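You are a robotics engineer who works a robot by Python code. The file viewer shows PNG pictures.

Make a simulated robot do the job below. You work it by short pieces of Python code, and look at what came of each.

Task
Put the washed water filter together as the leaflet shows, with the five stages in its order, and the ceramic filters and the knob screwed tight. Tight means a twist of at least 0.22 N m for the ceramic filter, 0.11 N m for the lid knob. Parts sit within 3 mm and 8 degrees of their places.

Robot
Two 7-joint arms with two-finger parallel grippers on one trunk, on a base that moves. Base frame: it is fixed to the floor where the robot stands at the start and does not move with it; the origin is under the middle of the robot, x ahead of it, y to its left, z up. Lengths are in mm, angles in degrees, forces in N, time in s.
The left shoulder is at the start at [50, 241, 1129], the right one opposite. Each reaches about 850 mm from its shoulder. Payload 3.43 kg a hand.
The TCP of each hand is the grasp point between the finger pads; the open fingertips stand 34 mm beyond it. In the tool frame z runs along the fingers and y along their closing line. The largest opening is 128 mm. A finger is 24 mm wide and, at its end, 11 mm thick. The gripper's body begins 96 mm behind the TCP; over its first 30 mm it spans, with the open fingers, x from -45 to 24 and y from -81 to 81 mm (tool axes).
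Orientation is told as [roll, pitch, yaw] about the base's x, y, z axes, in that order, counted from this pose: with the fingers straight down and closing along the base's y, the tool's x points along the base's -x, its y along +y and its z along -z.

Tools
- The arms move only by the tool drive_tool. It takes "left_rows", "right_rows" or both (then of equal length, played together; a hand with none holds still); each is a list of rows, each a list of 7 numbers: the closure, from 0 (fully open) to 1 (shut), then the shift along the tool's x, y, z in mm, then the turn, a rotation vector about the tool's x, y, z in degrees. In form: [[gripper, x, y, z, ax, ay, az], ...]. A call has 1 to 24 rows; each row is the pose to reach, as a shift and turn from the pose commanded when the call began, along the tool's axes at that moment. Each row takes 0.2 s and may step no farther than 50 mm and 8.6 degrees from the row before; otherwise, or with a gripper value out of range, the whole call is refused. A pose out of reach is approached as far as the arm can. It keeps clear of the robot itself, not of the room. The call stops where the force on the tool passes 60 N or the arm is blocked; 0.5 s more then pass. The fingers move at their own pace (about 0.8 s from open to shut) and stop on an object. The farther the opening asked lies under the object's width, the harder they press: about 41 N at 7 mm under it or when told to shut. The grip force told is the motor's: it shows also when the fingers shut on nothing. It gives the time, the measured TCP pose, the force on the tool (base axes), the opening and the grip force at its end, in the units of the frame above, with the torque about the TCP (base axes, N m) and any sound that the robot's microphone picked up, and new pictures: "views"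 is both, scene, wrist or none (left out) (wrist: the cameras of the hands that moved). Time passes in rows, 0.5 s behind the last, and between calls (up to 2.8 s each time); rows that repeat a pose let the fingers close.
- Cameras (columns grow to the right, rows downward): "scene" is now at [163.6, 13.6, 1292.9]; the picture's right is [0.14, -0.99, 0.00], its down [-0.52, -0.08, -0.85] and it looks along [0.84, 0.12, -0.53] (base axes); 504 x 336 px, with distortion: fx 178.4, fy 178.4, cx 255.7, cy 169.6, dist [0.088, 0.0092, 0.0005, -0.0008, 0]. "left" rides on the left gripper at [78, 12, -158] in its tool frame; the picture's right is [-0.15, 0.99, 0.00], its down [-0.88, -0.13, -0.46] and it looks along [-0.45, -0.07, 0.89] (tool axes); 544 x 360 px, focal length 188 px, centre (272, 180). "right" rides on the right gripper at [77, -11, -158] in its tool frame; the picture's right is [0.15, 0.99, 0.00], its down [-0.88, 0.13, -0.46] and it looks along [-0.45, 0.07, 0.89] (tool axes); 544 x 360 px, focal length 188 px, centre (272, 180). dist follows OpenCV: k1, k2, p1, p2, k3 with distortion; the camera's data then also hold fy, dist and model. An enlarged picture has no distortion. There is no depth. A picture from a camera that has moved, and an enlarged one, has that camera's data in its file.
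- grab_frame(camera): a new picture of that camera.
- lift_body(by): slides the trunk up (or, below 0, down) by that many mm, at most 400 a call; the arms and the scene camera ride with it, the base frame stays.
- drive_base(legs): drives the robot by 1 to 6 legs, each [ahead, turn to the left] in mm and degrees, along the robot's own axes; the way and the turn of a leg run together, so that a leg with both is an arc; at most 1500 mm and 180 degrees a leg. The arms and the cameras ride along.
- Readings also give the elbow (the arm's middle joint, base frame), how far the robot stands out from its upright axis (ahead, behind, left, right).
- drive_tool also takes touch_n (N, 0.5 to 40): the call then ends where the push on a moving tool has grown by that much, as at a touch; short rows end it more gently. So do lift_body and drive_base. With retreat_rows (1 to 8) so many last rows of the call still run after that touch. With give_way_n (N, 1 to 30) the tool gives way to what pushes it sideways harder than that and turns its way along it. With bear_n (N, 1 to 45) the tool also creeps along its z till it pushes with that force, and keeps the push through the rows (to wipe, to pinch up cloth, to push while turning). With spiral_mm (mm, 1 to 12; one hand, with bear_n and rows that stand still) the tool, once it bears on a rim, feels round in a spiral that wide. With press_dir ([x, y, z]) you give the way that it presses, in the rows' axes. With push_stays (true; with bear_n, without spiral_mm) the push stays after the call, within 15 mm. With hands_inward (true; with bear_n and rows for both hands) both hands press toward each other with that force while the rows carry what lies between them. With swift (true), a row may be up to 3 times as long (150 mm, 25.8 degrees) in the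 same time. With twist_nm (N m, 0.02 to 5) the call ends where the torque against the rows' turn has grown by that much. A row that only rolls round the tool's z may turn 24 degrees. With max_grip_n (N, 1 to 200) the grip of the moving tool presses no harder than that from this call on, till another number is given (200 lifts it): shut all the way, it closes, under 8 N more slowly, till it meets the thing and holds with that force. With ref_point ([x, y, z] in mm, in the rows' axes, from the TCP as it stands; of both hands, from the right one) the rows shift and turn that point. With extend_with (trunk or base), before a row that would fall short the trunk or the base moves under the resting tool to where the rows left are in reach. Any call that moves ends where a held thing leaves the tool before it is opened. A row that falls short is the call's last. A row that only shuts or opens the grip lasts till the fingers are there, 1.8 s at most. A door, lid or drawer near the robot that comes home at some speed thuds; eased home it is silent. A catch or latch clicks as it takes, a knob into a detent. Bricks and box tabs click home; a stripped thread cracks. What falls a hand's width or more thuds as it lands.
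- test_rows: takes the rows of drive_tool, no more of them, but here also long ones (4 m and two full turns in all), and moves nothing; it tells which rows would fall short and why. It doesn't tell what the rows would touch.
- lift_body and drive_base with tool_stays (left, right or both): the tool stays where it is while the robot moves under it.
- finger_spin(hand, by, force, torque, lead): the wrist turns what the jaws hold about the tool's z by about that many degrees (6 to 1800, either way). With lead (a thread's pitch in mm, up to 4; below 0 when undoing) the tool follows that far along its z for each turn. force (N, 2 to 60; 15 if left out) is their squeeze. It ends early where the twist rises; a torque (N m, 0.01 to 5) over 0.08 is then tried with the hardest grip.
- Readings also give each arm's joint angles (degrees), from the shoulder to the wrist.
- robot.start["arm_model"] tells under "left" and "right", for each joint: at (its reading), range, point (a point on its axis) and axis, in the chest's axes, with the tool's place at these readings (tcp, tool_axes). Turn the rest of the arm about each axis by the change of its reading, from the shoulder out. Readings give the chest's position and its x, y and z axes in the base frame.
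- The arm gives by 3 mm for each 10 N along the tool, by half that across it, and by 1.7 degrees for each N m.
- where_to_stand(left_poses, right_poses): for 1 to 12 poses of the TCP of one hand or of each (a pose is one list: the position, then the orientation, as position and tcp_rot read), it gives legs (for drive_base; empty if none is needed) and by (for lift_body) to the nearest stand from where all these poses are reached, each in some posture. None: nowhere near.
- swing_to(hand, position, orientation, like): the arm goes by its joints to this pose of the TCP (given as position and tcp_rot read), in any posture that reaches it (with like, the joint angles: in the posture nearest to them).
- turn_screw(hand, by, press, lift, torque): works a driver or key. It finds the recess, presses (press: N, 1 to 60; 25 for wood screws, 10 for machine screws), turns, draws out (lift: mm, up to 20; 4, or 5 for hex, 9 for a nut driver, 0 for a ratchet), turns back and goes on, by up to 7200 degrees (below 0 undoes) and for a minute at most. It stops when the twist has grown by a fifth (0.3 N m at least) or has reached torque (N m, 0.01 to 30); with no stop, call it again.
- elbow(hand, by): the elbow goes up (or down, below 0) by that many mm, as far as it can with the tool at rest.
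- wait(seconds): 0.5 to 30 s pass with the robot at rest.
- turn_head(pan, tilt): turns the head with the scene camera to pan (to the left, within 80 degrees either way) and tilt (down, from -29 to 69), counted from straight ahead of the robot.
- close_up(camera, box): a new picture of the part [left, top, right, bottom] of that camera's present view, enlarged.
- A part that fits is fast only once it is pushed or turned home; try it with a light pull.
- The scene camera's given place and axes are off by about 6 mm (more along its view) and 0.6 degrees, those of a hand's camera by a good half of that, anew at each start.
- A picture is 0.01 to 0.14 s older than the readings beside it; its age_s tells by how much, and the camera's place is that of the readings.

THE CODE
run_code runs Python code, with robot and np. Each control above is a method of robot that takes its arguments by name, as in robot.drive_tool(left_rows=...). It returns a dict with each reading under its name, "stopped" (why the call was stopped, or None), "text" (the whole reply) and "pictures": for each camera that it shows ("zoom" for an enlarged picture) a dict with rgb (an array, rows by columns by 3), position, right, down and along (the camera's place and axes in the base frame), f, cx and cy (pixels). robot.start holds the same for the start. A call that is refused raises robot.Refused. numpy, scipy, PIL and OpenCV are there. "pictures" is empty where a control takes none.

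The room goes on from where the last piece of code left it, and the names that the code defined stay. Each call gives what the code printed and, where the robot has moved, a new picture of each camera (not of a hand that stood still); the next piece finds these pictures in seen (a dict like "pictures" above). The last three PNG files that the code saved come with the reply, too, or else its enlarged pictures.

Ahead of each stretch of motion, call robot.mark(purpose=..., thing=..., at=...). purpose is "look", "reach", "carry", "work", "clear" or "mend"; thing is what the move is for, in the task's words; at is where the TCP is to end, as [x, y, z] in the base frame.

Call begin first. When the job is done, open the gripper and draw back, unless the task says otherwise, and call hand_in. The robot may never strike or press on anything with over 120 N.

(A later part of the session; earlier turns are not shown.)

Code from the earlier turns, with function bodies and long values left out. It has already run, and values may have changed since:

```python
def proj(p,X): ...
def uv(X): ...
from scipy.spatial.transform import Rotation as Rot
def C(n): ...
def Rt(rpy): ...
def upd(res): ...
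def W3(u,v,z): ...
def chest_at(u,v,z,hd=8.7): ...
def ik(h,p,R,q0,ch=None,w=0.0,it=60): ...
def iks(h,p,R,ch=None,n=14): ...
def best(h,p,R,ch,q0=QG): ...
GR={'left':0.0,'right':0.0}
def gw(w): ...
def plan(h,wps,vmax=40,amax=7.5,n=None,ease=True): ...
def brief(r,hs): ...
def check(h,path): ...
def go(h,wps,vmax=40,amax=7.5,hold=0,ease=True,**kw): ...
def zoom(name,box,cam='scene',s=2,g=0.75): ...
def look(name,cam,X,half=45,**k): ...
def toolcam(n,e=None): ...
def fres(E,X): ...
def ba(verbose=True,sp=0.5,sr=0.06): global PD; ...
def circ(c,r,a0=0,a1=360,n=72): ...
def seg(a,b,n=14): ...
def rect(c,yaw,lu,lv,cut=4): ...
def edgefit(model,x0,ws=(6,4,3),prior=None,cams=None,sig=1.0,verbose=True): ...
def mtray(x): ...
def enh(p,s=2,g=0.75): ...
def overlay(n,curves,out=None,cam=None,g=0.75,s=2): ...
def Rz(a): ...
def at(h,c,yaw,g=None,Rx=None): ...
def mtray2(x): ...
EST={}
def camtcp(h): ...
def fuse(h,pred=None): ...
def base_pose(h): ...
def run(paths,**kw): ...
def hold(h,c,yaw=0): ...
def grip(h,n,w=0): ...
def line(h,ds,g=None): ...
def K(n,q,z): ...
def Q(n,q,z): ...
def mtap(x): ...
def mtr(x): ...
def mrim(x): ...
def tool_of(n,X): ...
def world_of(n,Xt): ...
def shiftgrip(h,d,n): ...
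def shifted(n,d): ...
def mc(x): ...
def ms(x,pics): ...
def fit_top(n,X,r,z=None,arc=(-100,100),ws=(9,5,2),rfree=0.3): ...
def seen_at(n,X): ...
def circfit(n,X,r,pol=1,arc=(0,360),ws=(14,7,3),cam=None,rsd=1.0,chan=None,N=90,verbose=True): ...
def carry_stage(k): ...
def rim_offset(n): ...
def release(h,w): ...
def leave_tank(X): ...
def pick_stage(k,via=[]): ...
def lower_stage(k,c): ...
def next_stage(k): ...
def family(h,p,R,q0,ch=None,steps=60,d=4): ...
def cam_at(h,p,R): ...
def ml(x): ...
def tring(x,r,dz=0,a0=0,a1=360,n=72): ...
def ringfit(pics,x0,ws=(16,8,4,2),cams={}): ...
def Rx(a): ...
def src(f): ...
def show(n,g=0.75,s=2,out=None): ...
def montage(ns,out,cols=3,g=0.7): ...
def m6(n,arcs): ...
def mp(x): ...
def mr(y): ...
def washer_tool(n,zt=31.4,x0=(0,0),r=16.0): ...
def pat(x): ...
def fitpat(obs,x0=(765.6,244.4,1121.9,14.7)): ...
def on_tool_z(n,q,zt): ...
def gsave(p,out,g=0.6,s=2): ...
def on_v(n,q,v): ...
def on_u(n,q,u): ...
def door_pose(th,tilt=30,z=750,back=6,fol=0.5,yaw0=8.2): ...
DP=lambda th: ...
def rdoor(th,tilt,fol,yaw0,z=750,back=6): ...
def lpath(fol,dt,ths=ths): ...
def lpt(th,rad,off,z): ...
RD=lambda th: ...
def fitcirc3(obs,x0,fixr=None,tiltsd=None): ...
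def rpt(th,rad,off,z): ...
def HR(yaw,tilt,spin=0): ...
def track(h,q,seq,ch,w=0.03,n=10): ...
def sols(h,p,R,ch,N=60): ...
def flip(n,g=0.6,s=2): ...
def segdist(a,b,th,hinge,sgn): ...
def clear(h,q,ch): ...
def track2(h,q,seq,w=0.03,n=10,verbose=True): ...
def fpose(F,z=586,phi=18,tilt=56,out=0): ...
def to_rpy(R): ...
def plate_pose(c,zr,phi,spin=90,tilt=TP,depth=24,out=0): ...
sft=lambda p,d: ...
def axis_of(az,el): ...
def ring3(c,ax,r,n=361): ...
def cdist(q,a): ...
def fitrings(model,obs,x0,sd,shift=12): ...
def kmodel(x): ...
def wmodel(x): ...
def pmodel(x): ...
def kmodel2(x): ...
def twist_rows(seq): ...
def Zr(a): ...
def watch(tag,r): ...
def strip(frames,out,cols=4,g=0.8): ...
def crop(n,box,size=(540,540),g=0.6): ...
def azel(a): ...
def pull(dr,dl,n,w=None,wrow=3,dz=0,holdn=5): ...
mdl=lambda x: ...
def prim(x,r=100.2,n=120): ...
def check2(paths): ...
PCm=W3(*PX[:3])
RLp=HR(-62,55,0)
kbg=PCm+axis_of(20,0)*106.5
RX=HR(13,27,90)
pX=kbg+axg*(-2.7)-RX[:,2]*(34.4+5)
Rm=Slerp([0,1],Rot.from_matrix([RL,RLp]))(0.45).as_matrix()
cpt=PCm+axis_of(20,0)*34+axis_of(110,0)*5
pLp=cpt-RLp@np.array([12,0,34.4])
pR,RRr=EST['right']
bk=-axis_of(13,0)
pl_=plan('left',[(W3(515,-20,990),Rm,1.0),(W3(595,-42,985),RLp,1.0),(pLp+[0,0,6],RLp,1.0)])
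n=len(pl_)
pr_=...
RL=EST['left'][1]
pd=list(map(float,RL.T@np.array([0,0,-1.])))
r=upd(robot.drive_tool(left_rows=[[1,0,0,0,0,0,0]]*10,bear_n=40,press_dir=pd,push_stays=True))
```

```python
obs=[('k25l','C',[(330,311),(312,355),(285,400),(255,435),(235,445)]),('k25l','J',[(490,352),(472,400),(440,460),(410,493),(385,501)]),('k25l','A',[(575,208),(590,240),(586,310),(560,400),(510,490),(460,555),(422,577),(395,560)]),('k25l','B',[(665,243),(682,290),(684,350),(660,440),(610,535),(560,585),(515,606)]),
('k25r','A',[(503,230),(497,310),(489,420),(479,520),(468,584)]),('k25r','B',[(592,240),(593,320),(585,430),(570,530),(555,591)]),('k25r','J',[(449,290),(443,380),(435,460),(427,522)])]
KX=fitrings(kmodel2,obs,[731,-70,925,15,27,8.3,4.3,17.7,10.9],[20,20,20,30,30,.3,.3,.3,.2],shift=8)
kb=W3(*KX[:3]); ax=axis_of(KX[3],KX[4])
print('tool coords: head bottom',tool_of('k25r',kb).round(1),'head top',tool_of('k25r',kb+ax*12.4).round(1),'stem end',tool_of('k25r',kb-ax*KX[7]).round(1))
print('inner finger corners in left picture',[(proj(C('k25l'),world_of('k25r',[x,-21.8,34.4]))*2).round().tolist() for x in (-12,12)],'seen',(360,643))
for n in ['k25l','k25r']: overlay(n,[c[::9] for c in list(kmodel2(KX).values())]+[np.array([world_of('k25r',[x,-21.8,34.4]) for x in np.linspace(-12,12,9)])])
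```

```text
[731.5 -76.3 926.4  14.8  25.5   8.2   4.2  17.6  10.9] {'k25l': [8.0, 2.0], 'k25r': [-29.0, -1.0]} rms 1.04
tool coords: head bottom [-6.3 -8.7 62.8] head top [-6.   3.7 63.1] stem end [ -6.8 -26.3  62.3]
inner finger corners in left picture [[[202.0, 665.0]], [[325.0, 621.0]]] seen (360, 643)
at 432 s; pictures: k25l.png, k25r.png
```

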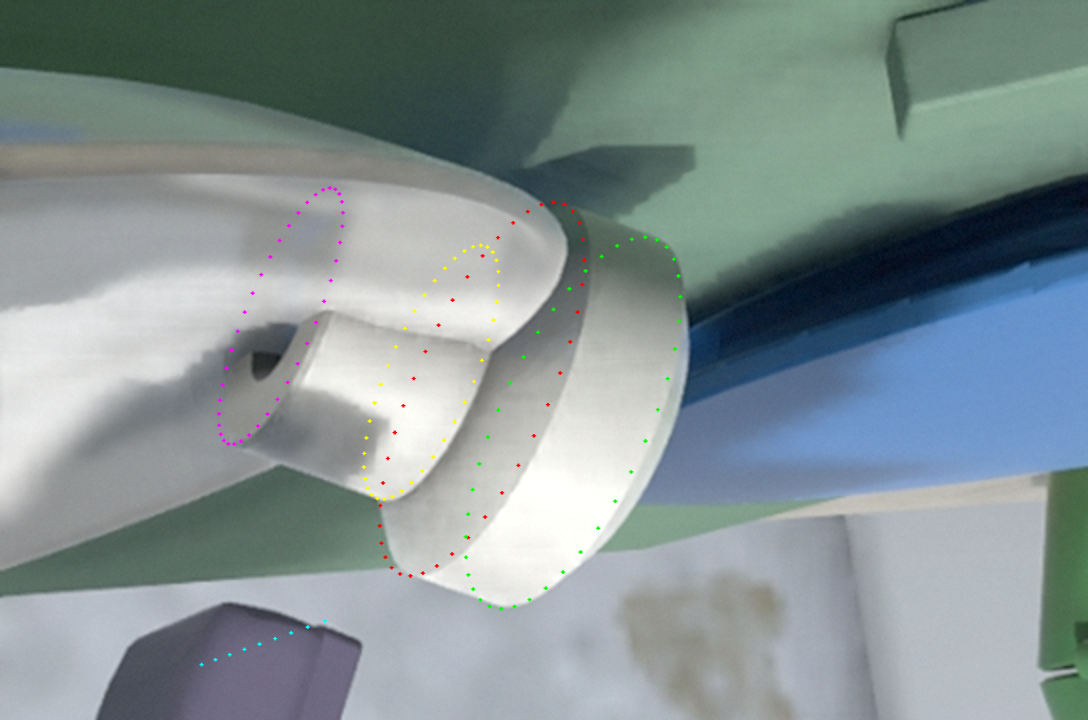

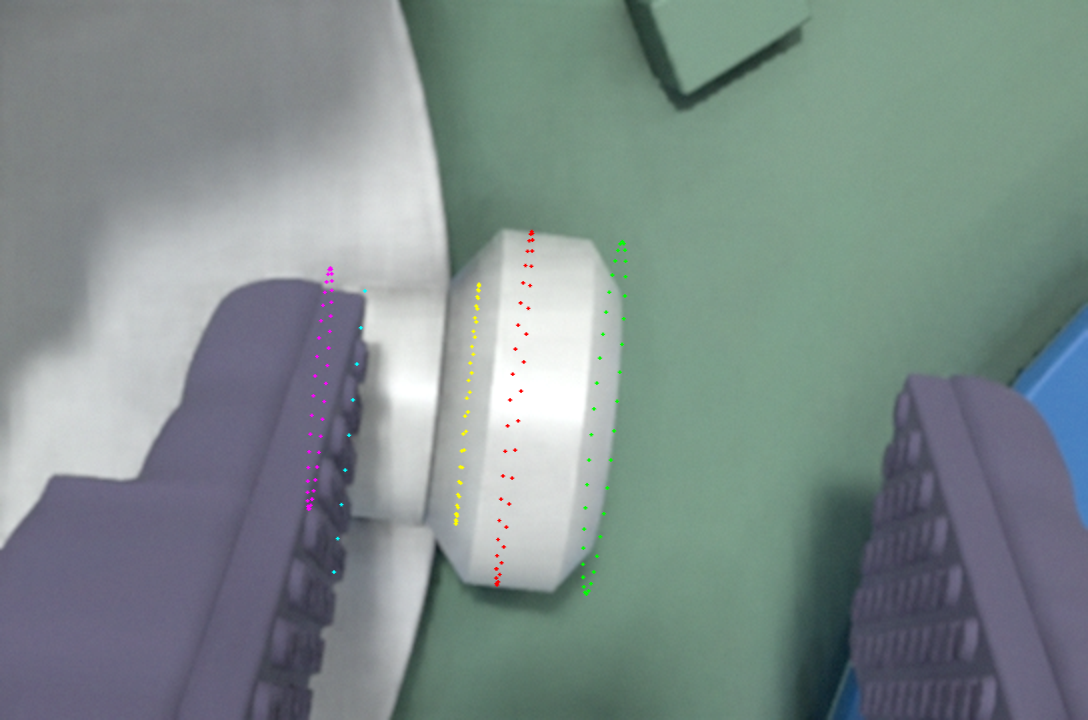

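```python
p0,R0=base_pose('right'); RX=HR(KX[3],KX[4],90); mid=p0+R0@np.array([-6.5,-14.6,63.6]); pX=mid-RX[:,2]*(34.4+4.3)
robot.mark(purpose='reach',thing='lid knob',at=list(map(float,pX.round())))
path=[(pX-RX[:,2]*22,RX,gw(40)),(pX-RX[:,2]*12,RX,gw(38)),(pX-RX[:,2]*3,RX,gw(35)),(pX,RX,gw(35)),(pX,RX,1.0)]; path+=[path[-1]]*3
if check('right',path):
    r=run({'right':path},max_grip_n=200); print('L',uv(r['left_position']),r.get('left_mean force'),'R',r['right_mean force'])
    BL=[285,125,375,185]; BR=[225,118,325,184]
    zoom('k26l',BL,'left',g=0.8); zoom('k26r',BR,'right',g=0.8)
```

```text
every row is in reach
right off by [-3.9  0.5  4.7]
right pos [715.1, 20.4, 960.1] uv [710.7 -81.8 960.1] rot [25.6, 0.0, -66.6] F [-2.8, -0.1, 3.1] T [-0.12, 0.17, -0.01] w 28.1 gf 41.2 q [ 120.   44. -119.   82.  -76.   62.  -70.]
t 433.7 stopped: None ["right joints allow a turn about the tool's z of: [250.0, -100.0]", 'stops so far: 1']
right est [715.   20.7 959.4] uv [710.7 -81.5 959.4] read-est [ 0.1 -0.3  0.7] cam-est [-0.   0.2 -0.6]
L [655.4 -71.6 944.5] [0.9, 3.62, 38.94] R [-2.37, -0.25, 3.35]
at 434 s; pictures: scene, right, k26l.png, k26r.png
```

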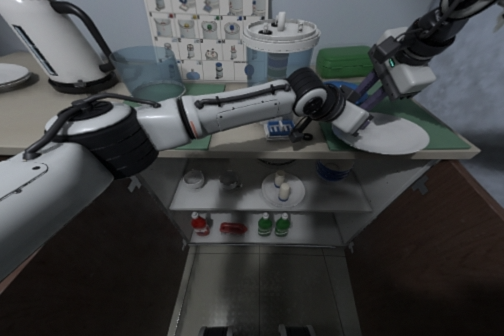

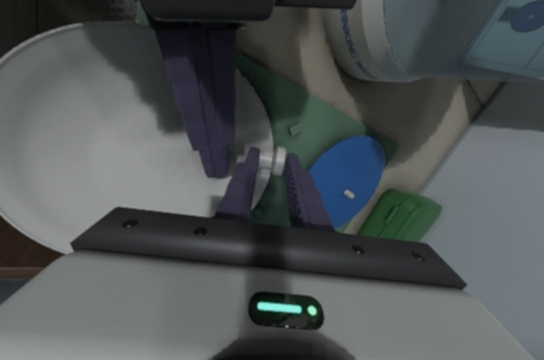

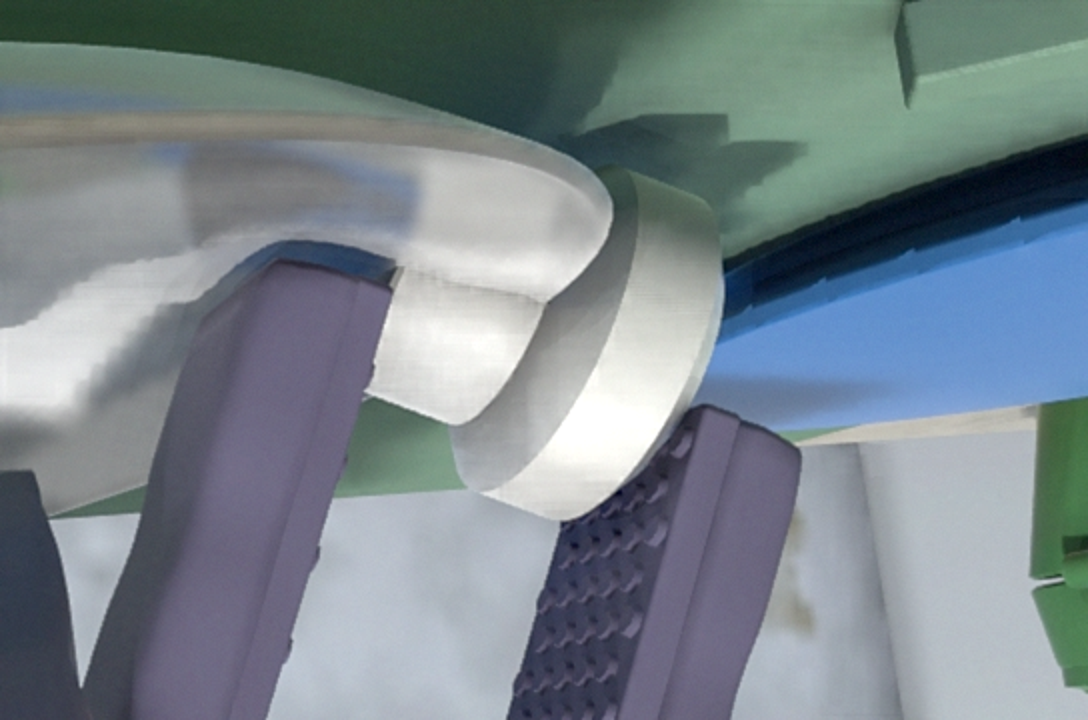

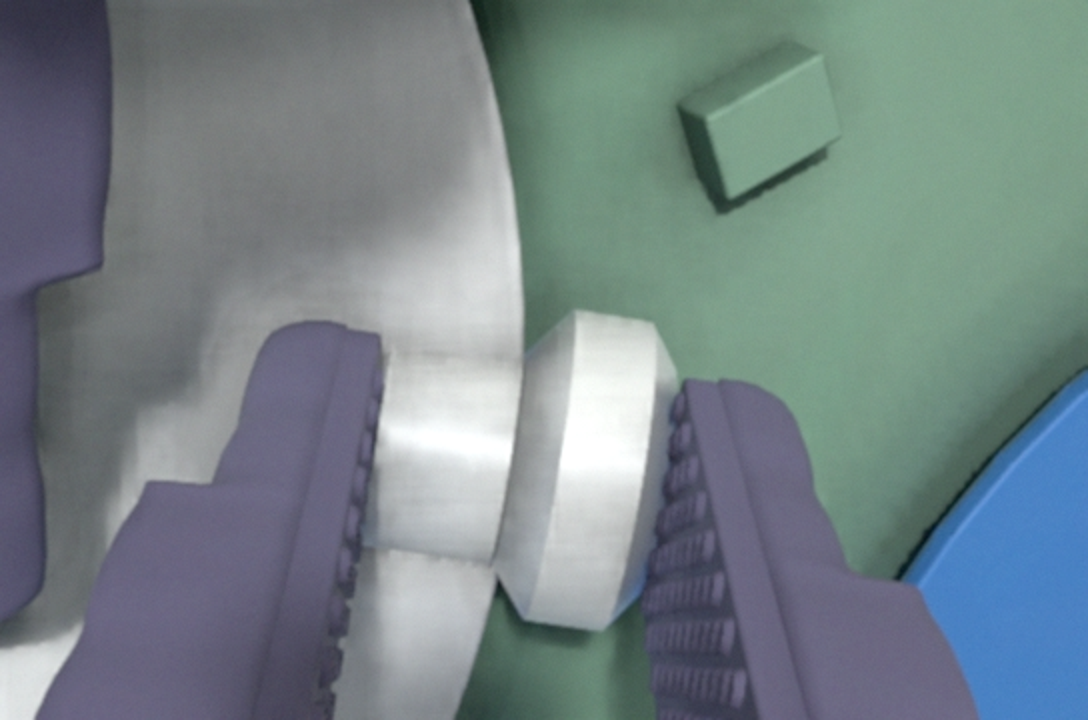

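```python
KREF=np.array([0,0,38.])
def rmove(seq,**kw):
    """seq of (pull along the knob's axis, down along the tool, sideways, yaw about tool z, pitch about tool x), from the commanded pose"""
    rows=[]
    for s,dzz,dx,yw,pt in seq:
        Rr=Rot.from_rotvec(np.radians([pt,0,yw])); t=np.array([dx,s,dzz])+KREF-Rr.apply(KREF)
        rows.append([1.0,*map(float,t),float(pt),0.,float(yw)])
    r=upd(robot.drive_tool(right_rows=rows,**kw)); brief(r,['right']); R=Rt(r['right_tcp_rot'])
    F=np.array(r.get('right_mean force') or r['right_contact_force']); print('R force in tool axes',(R.T@F).round(1),'torque',(R.T@np.array(r['right_torque'])).round(2),'L',uv(r['left_position']),r['left_contact_force']); return r
print(RX[:,1].round(2),ax.round(2))
robot.mark(purpose='work',thing='lid knob',at=list(map(float,(EST['right'][0]+ax*12).round())))
r=rmove([(s,0,0,0,0) for s in (2,5,8,11,13)]+[(13,0,0,0,0)]*7)
zoom('k27l',BL,'left',g=0.8); zoom('k27r',BR,'right',g=0.8)
```

```text
[0.83 0.35 0.43] [0.83 0.35 0.43]
right pos [720.2, 23.1, 960.1] uv [716.1 -79.9 960.1] rot [23.5, 0.3, -66.7] F [-17.5, -5.3, -1.7] T [-0.29, 0.83, -0.03] w 28.0 gf 40.8 q [ 119.   42. -118.   78.  -74.   65.  -73.]
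t 436.2 stopped: None ["right joints allow a turn about the tool's z of: [250.0, -100.0]", 'stops so far: 1']
R force in tool axes [  1.4 -18.9  -6.3] torque [0.88 0.04 0.06] L [658.8 -71.9 944.3] [7.9, 1.3, 38.6]
at 436 s; pictures: scene, right, k27l.png, k27r.png
```

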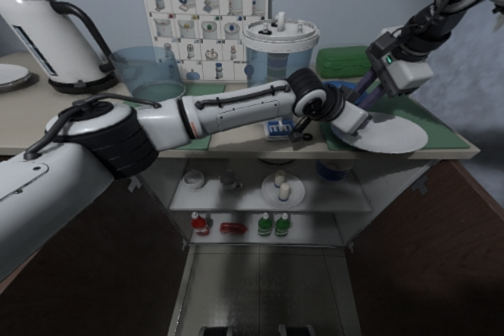

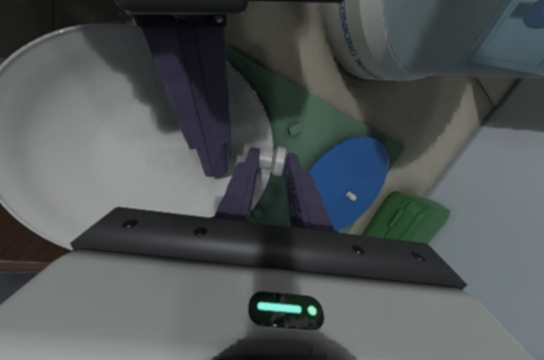

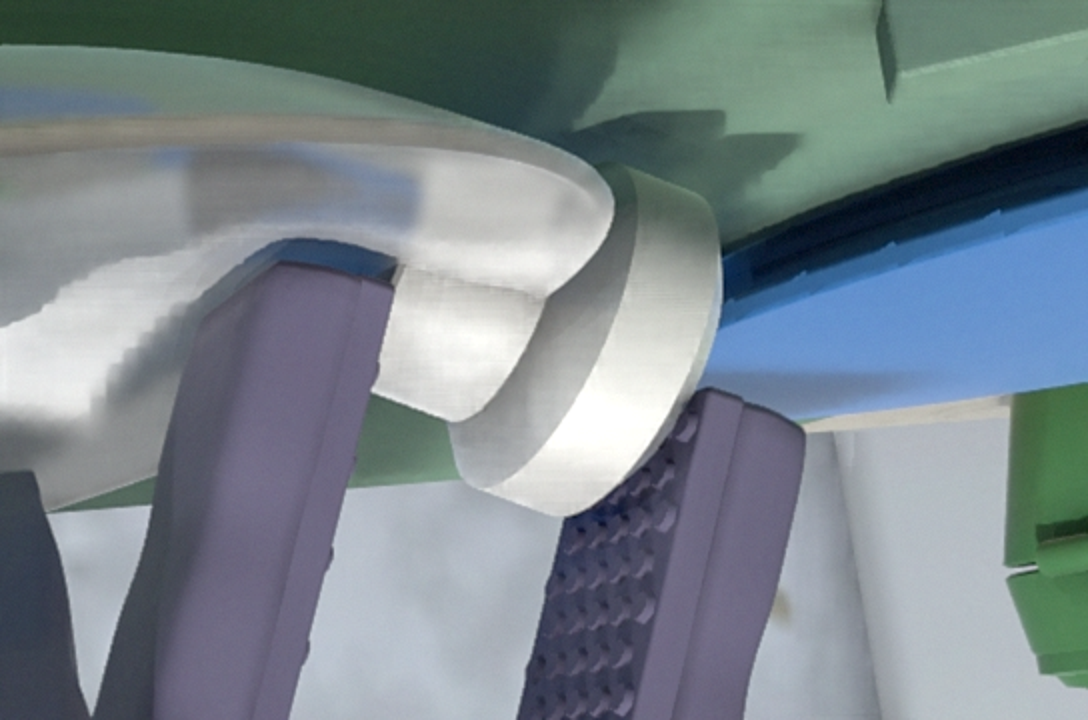

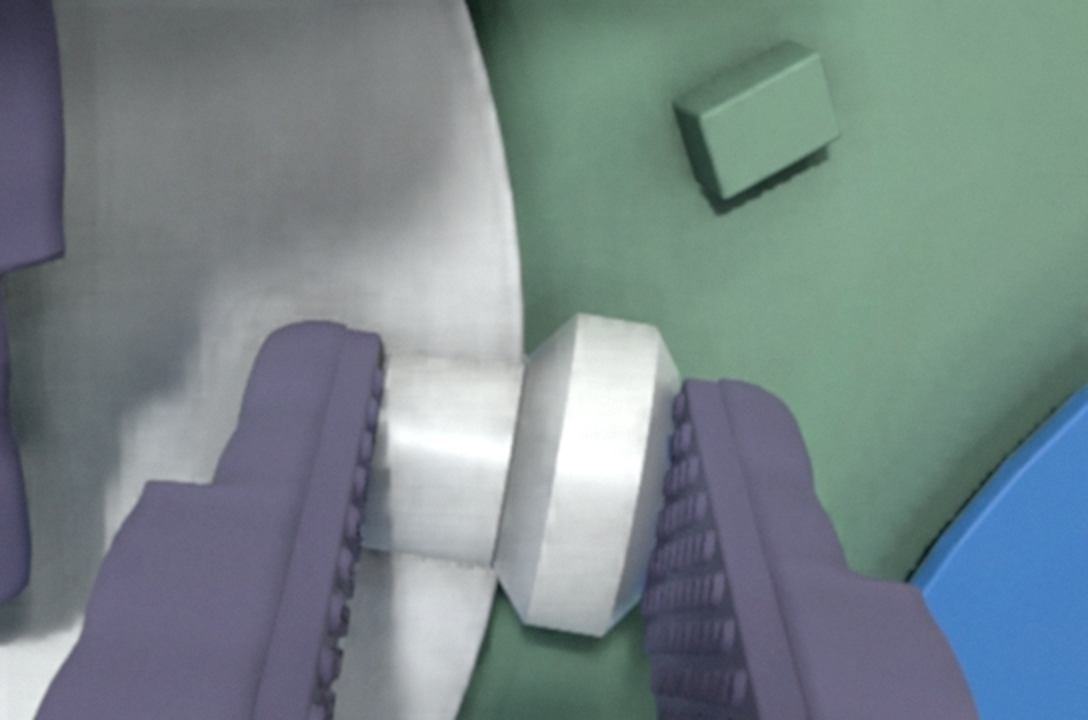

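```python
r=rmove([(s,-2.0*s/17,0,0,0) for s in (3,6,9,12,15,17)]+[(17,-2.0,0,0,0)]*8)
zoom('k28l',BL,'left',g=0.8); zoom('k28r',BR,'right',g=0.8)
```

```text
right pos [728.8, 26.1, 959.9] uv [725.1 -78.1 959.9] rot [21.6, 0.3, -66.9] F [-28.2, -7.5, -15.8] T [0.15, 0.6, -0.31] w 28.3 gf 40.7 q [ 118.   39. -118.   73.  -72.   67.  -74.]
t 439.1 stopped: None ["right joints allow a turn about the tool's z of: [250.0, -100.0]", 'stops so far: 1']
R force in tool axes [  3.6 -30.8   0.8] torque [0.49 0.23 0.43] L [665.7 -70.7 944. ] [20.2, 1.9, 38.3]
at 439 s; pictures: scene, right, left, k28l.png, k28r.png
```

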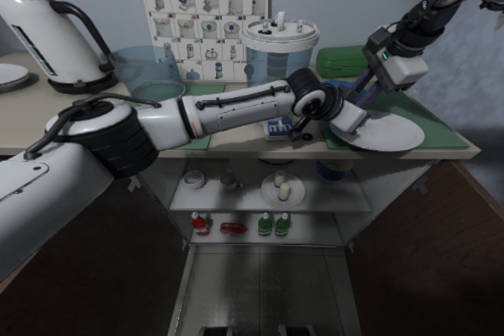

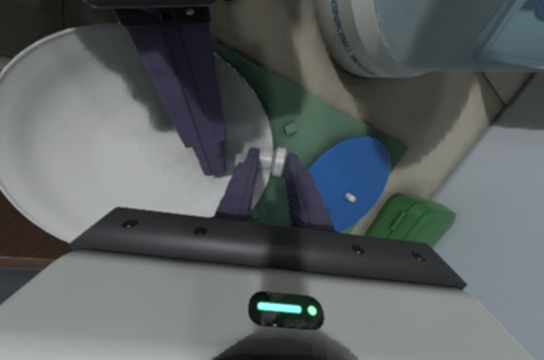

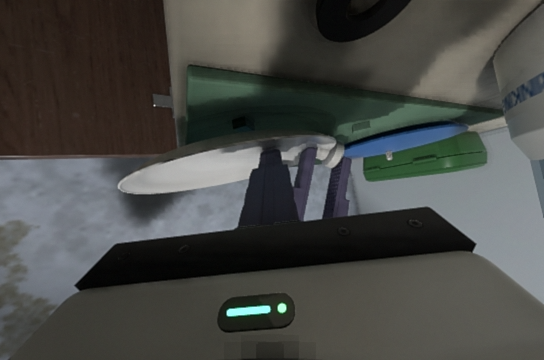

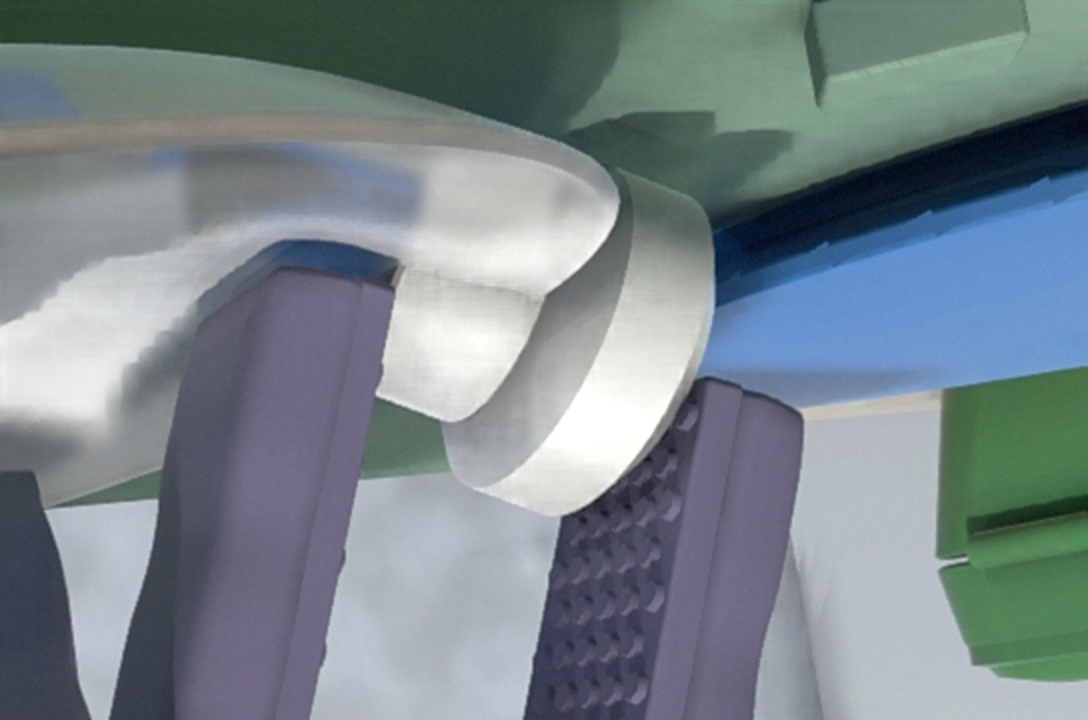

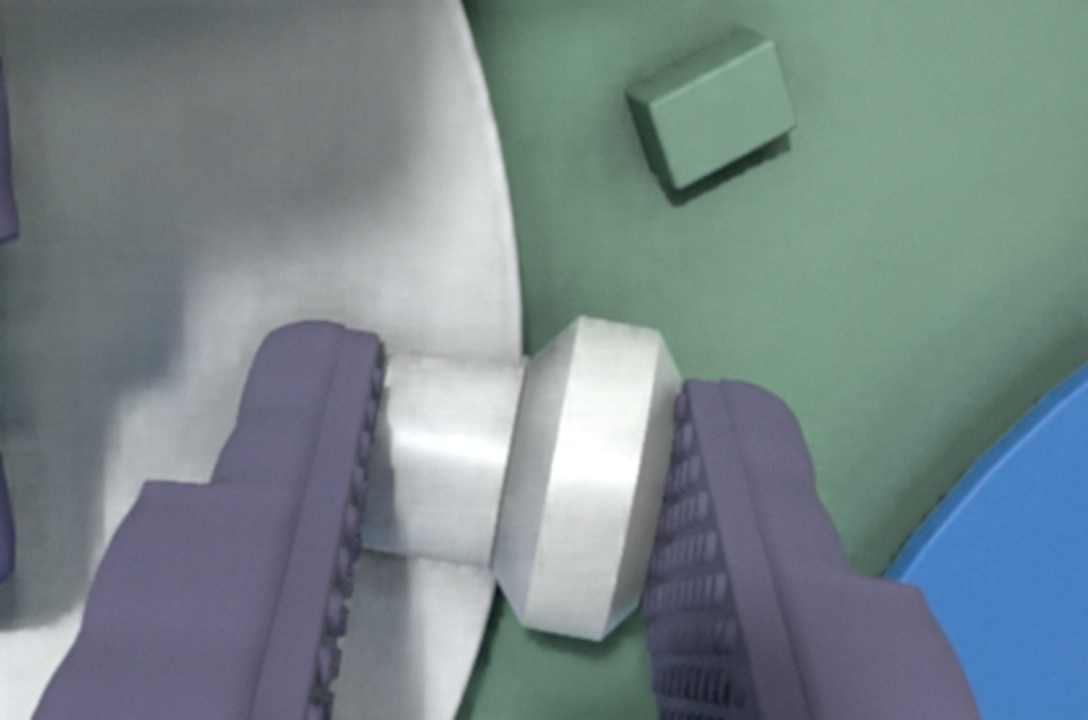

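```python
seq=[(0,0,0,0,-3),(0,0,0,7,-6),(0,0,0,14,-6),(0,0,0,14,-6),(1,0,0,7,-6),(1,0,0,0,-6),(1,0,0,-7,-6),(1,0,0,-14,-6),(1,0,0,-14,-6),(1,0,0,-14,-6),(1,0,0,-14,-6)]
r=rmove(seq)
zoom('k29l',BL,'left',g=0.8); zoom('k29r',BR,'right',g=0.8)
```

```text
right pos [728.3, 32.4, 958.6] uv [725.5 -71.8 958.6] rot [27.9, -4.0, -55.5] F [-25.3, 4.4, -10.4] T [0.28, 1.37, -0.81] w 29.0 gf 41.4 q [ 118.   44. -117.   81.  -76.   60.  -83.]
t 441.4 stopped: None ["right joints allow a turn about the tool's z of: [260.0, -80.0]", 'stops so far: 1']
R force in tool axes [ 15.8 -19.4  -0.3] torque [1.02 0.54 1.13] L [669.1 -69.5 942.5] [24.0, 0.6, 37.9]
at 441 s; pictures: scene, right, k29l.png, k29r.png
```

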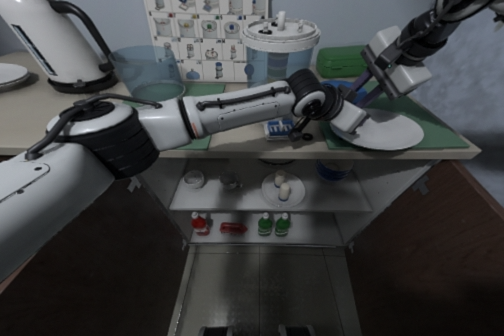

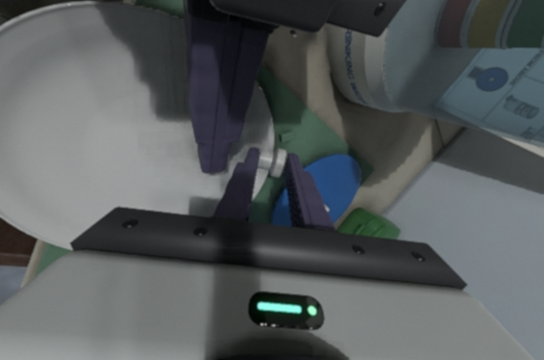

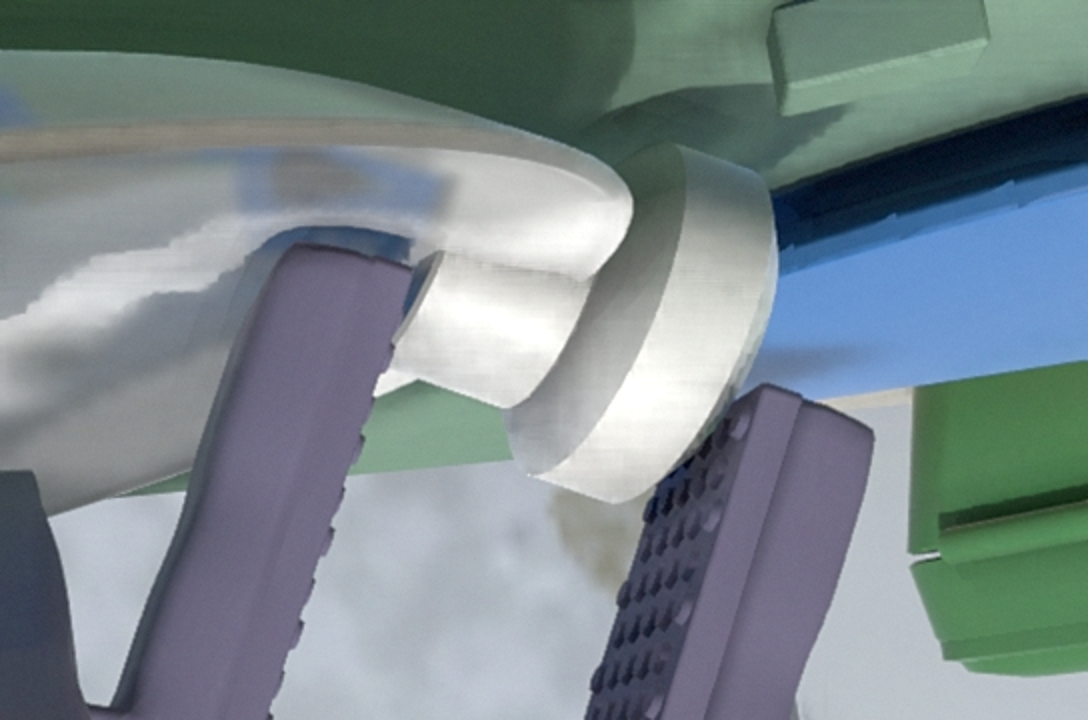

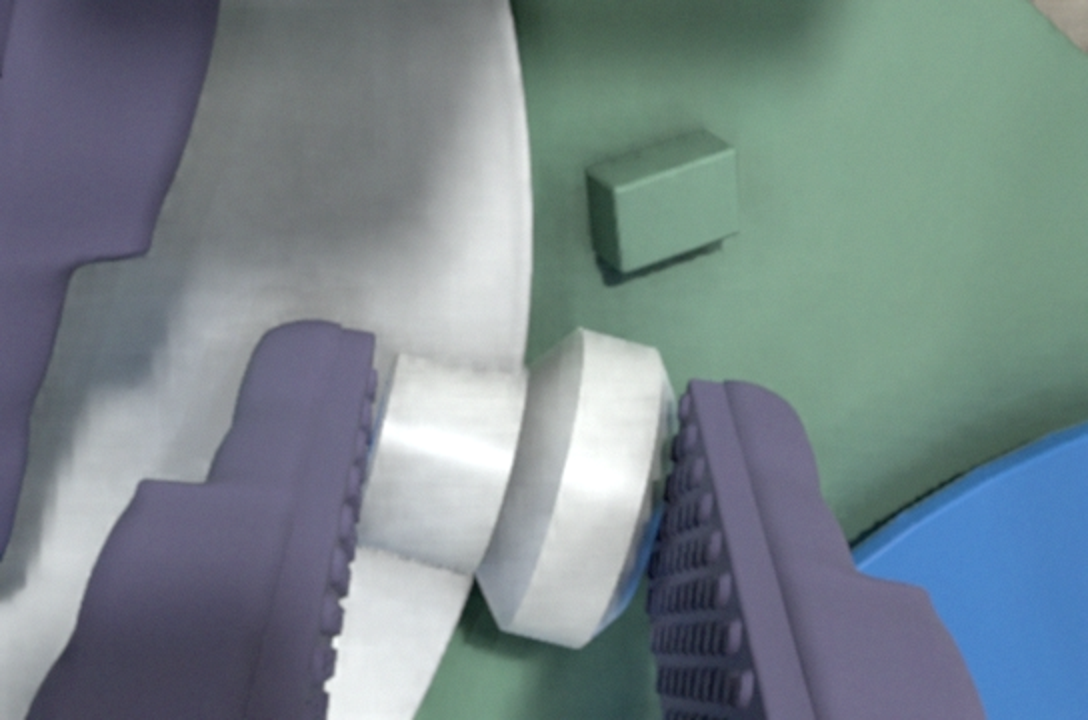

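```python
seq=[(-7,0.5,0,4,0),(-14,1,0,8,0),(-19,1.5,0,10,-1),(-20,1.5,0,10,-1)]+[(-20,1.5,0,10,-1)]*3
r=rmove(seq)
def series(n,dt,bl=None,br=None,out='seq.png'):
    FL=[];FR=[]
    for k in range(n):
        FL.append(robot.close_up(camera='left',box=bl or BL)['pictures']['zoom']); FR.append(robot.close_up(camera='right',box=br or BR)['pictures']['zoom'])
        if k<n-1: r=upd(robot.wait(seconds=dt)); print(r['clock'],r['left_mean force'],r['right_mean force'],r['right_gripper_width'],[l for l in r['text'].split('\n') if 'heard' in l])
    strip(FL+FR,out,cols=min(n,4))
series(4,3)
```

```text
right pos [723.6, 23.7, 959.6] uv [719.6 -79.7 959.6] rot [32.1, -0.6, -62.7] F [-3.7, 7.5, 1.1] T [0.3, 0.3, -0.06] w 28.1 gf 40.9 q [ 120.   48. -118.   87.  -80.   55.  -72.]
t 442.9 stopped: None ["right joints allow a turn about the tool's z of: [250.0, -100.0]", 'stops so far: 1']
R force in tool axes [ 8.4  1.6 -1.9] torque [0.13 0.31 0.26] L [662.5 -70.5 943.8] [16.5, -1.0, 38.1]
445.9 [14.8, -1.25, 38.7] [-5.82, 5.84, 2.27] 28.2 []
448.9 [12.99, -1.01, 38.59] [-6.85, 4.36, 2.26] 28.2 []
451.9 [11.71, -1.0, 38.64] [-6.99, 3.74, 2.6] 28.3 []
at 452 s; pictures: scene, right, left, seq.png
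```

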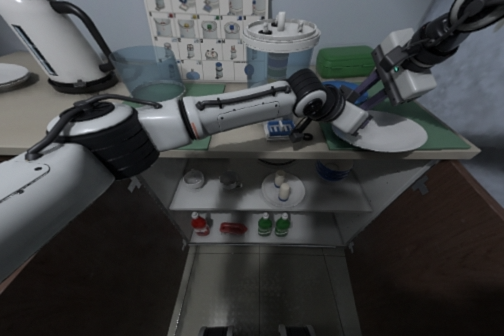

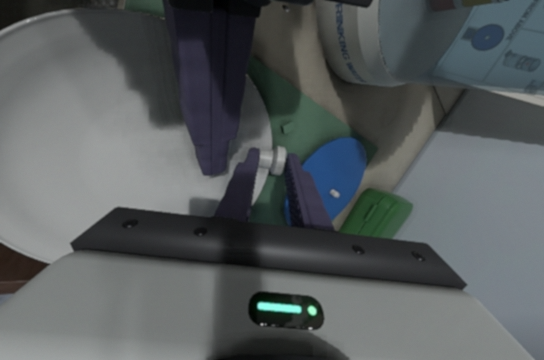

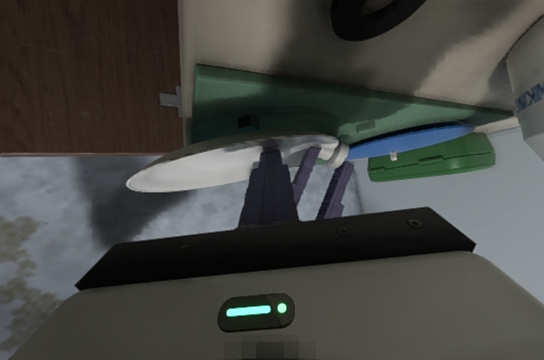

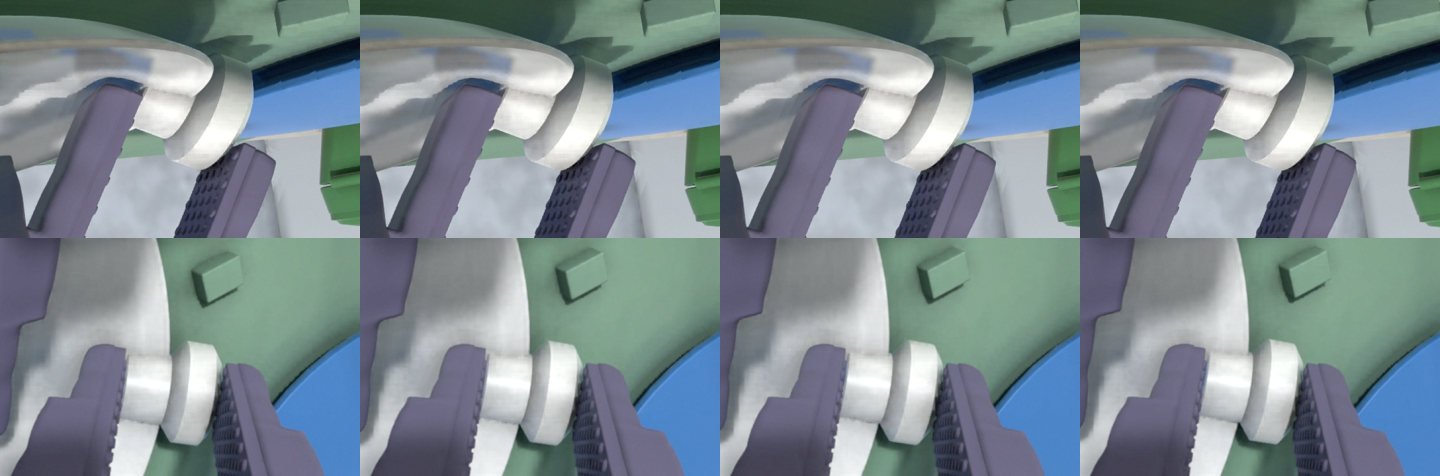

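```python
EST.clear(); fuse('left'); fuse('right')
robot.mark(purpose='mend',thing='lid knob',at=list(map(float,(EST['right'][0]-EST['right'][1][:,2]*14).round())))
GR['right']=gw(40)
r=upd(robot.drive_tool(right_rows=[[GR['right'],0,0,0,0,0,0],[GR['right'],-2,1,-8,1,0,0],[GR['right'],-3,2,-14,3,0,0]])); brief(r,['right']); print(r['left_contact_force'])
BR=[215,118,315,184]
series(4,10)
```

```text
left est [663.9  22.8 943.8] uv [660.3 -72.1 943.8] read-est [-0.5  0.   0.4] cam-est [ 0.4 -0.  -0.3]
right est [722.   19.9 959.5] uv [717.4 -83.3 959.5] read-est [0.7 0.8 0.5] cam-est [-0.6 -0.6 -0.4]
right pos [725.0, 13.8, 968.0] uv [719.6 -89.7 968. ] rot [29.6, -1.4, -63.0] F [-0.6, 0.4, -0.2] T [0.01, -0.03, 0.04] w 40.2 gf 0.1 q [ 120.   47. -118.   84.  -78.   60.  -75.]
t 454.7 stopped: None ["right joints allow a turn about the tool's z of: [250.0, -90.0]", 'stops so far: 1']
[8.5, 0.3, 39.4]
464.8 [8.63, 0.66, 39.17] [-0.08, 0.01, 0.04] 40.2 []
474.9 [7.81, 0.86, 39.2] [0.03, 0.02, 0.04] 40.2 []
485.1 [7.25, 0.97, 39.1] [0.0, -0.02, -0.01] 40.2 []
at 485 s; pictures: scene, right, seq.png
```

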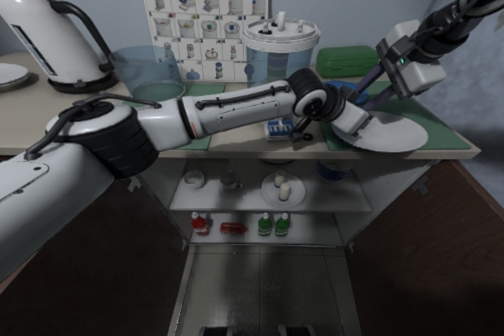

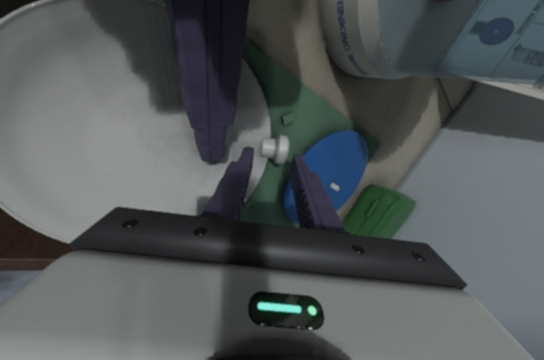

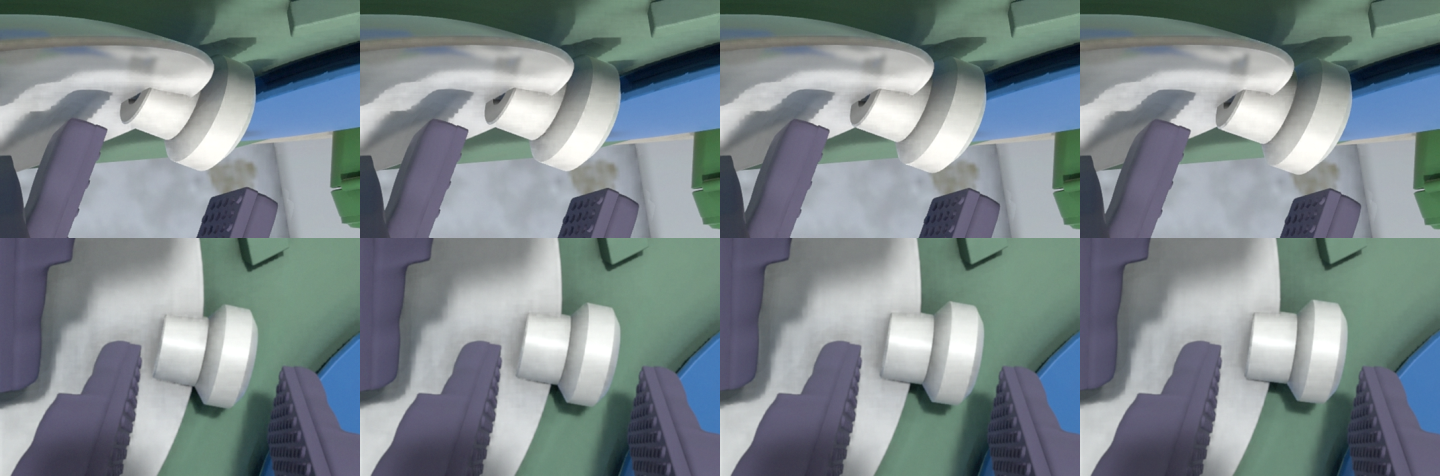

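```python
series(4,8)
```

```text
496.2 [6.55, 1.11, 39.09] [-0.04, -0.08, 0.04] 40.2 []
504.4 [6.17, 1.19, 39.06] [-0.03, -0.01, 0.05] 40.2 []
512.6 [6.0, 1.24, 39.13] [-0.05, -0.05, 0.0] 40.2 []
at 513 s; pictures: scene, seq.png
```

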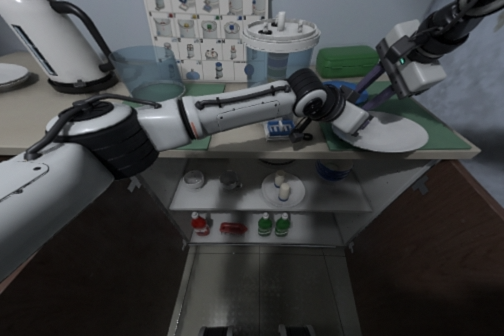

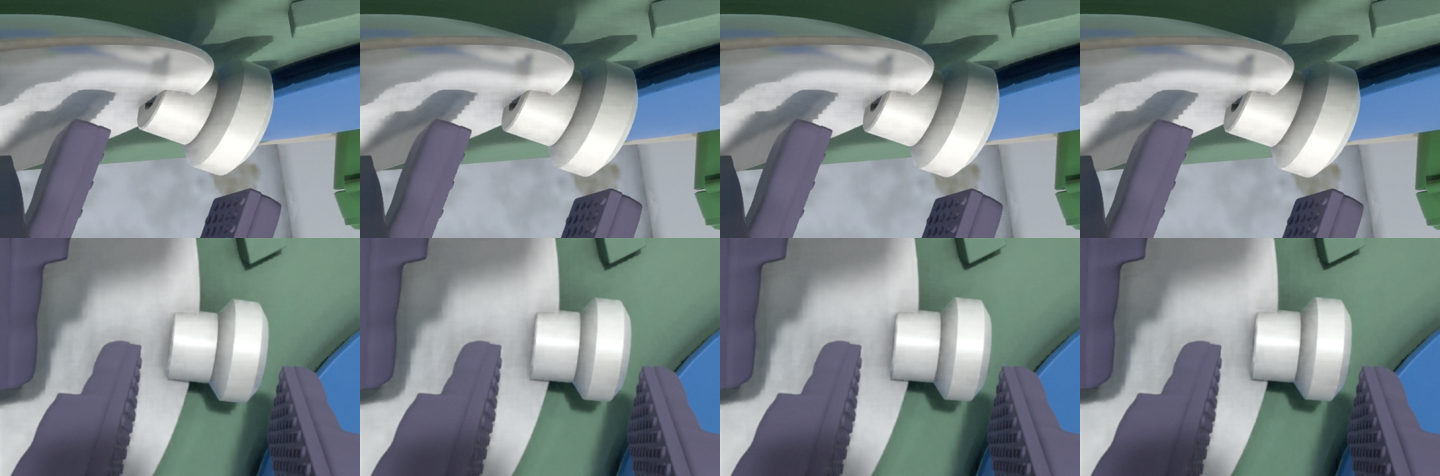

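```python
series(4,15)
zoom('k30l',[300,130,370,176],'left',g=0.8); zoom('k30r',[240,125,310,171],'right',g=0.8)
```

```text
530.7 [5.36, 1.38, 39.06] [0.0, 0.01, 0.06] 40.2 []
545.9 [4.83, 1.45, 39.09] [0.07, -0.02, 0.06] 40.2 []
561.0 [4.38, 1.49, 39.03] [0.02, 0.07, 0.06] 40.2 []
at 562 s; pictures: scene, seq.png, k30l.png, k30r.png
```

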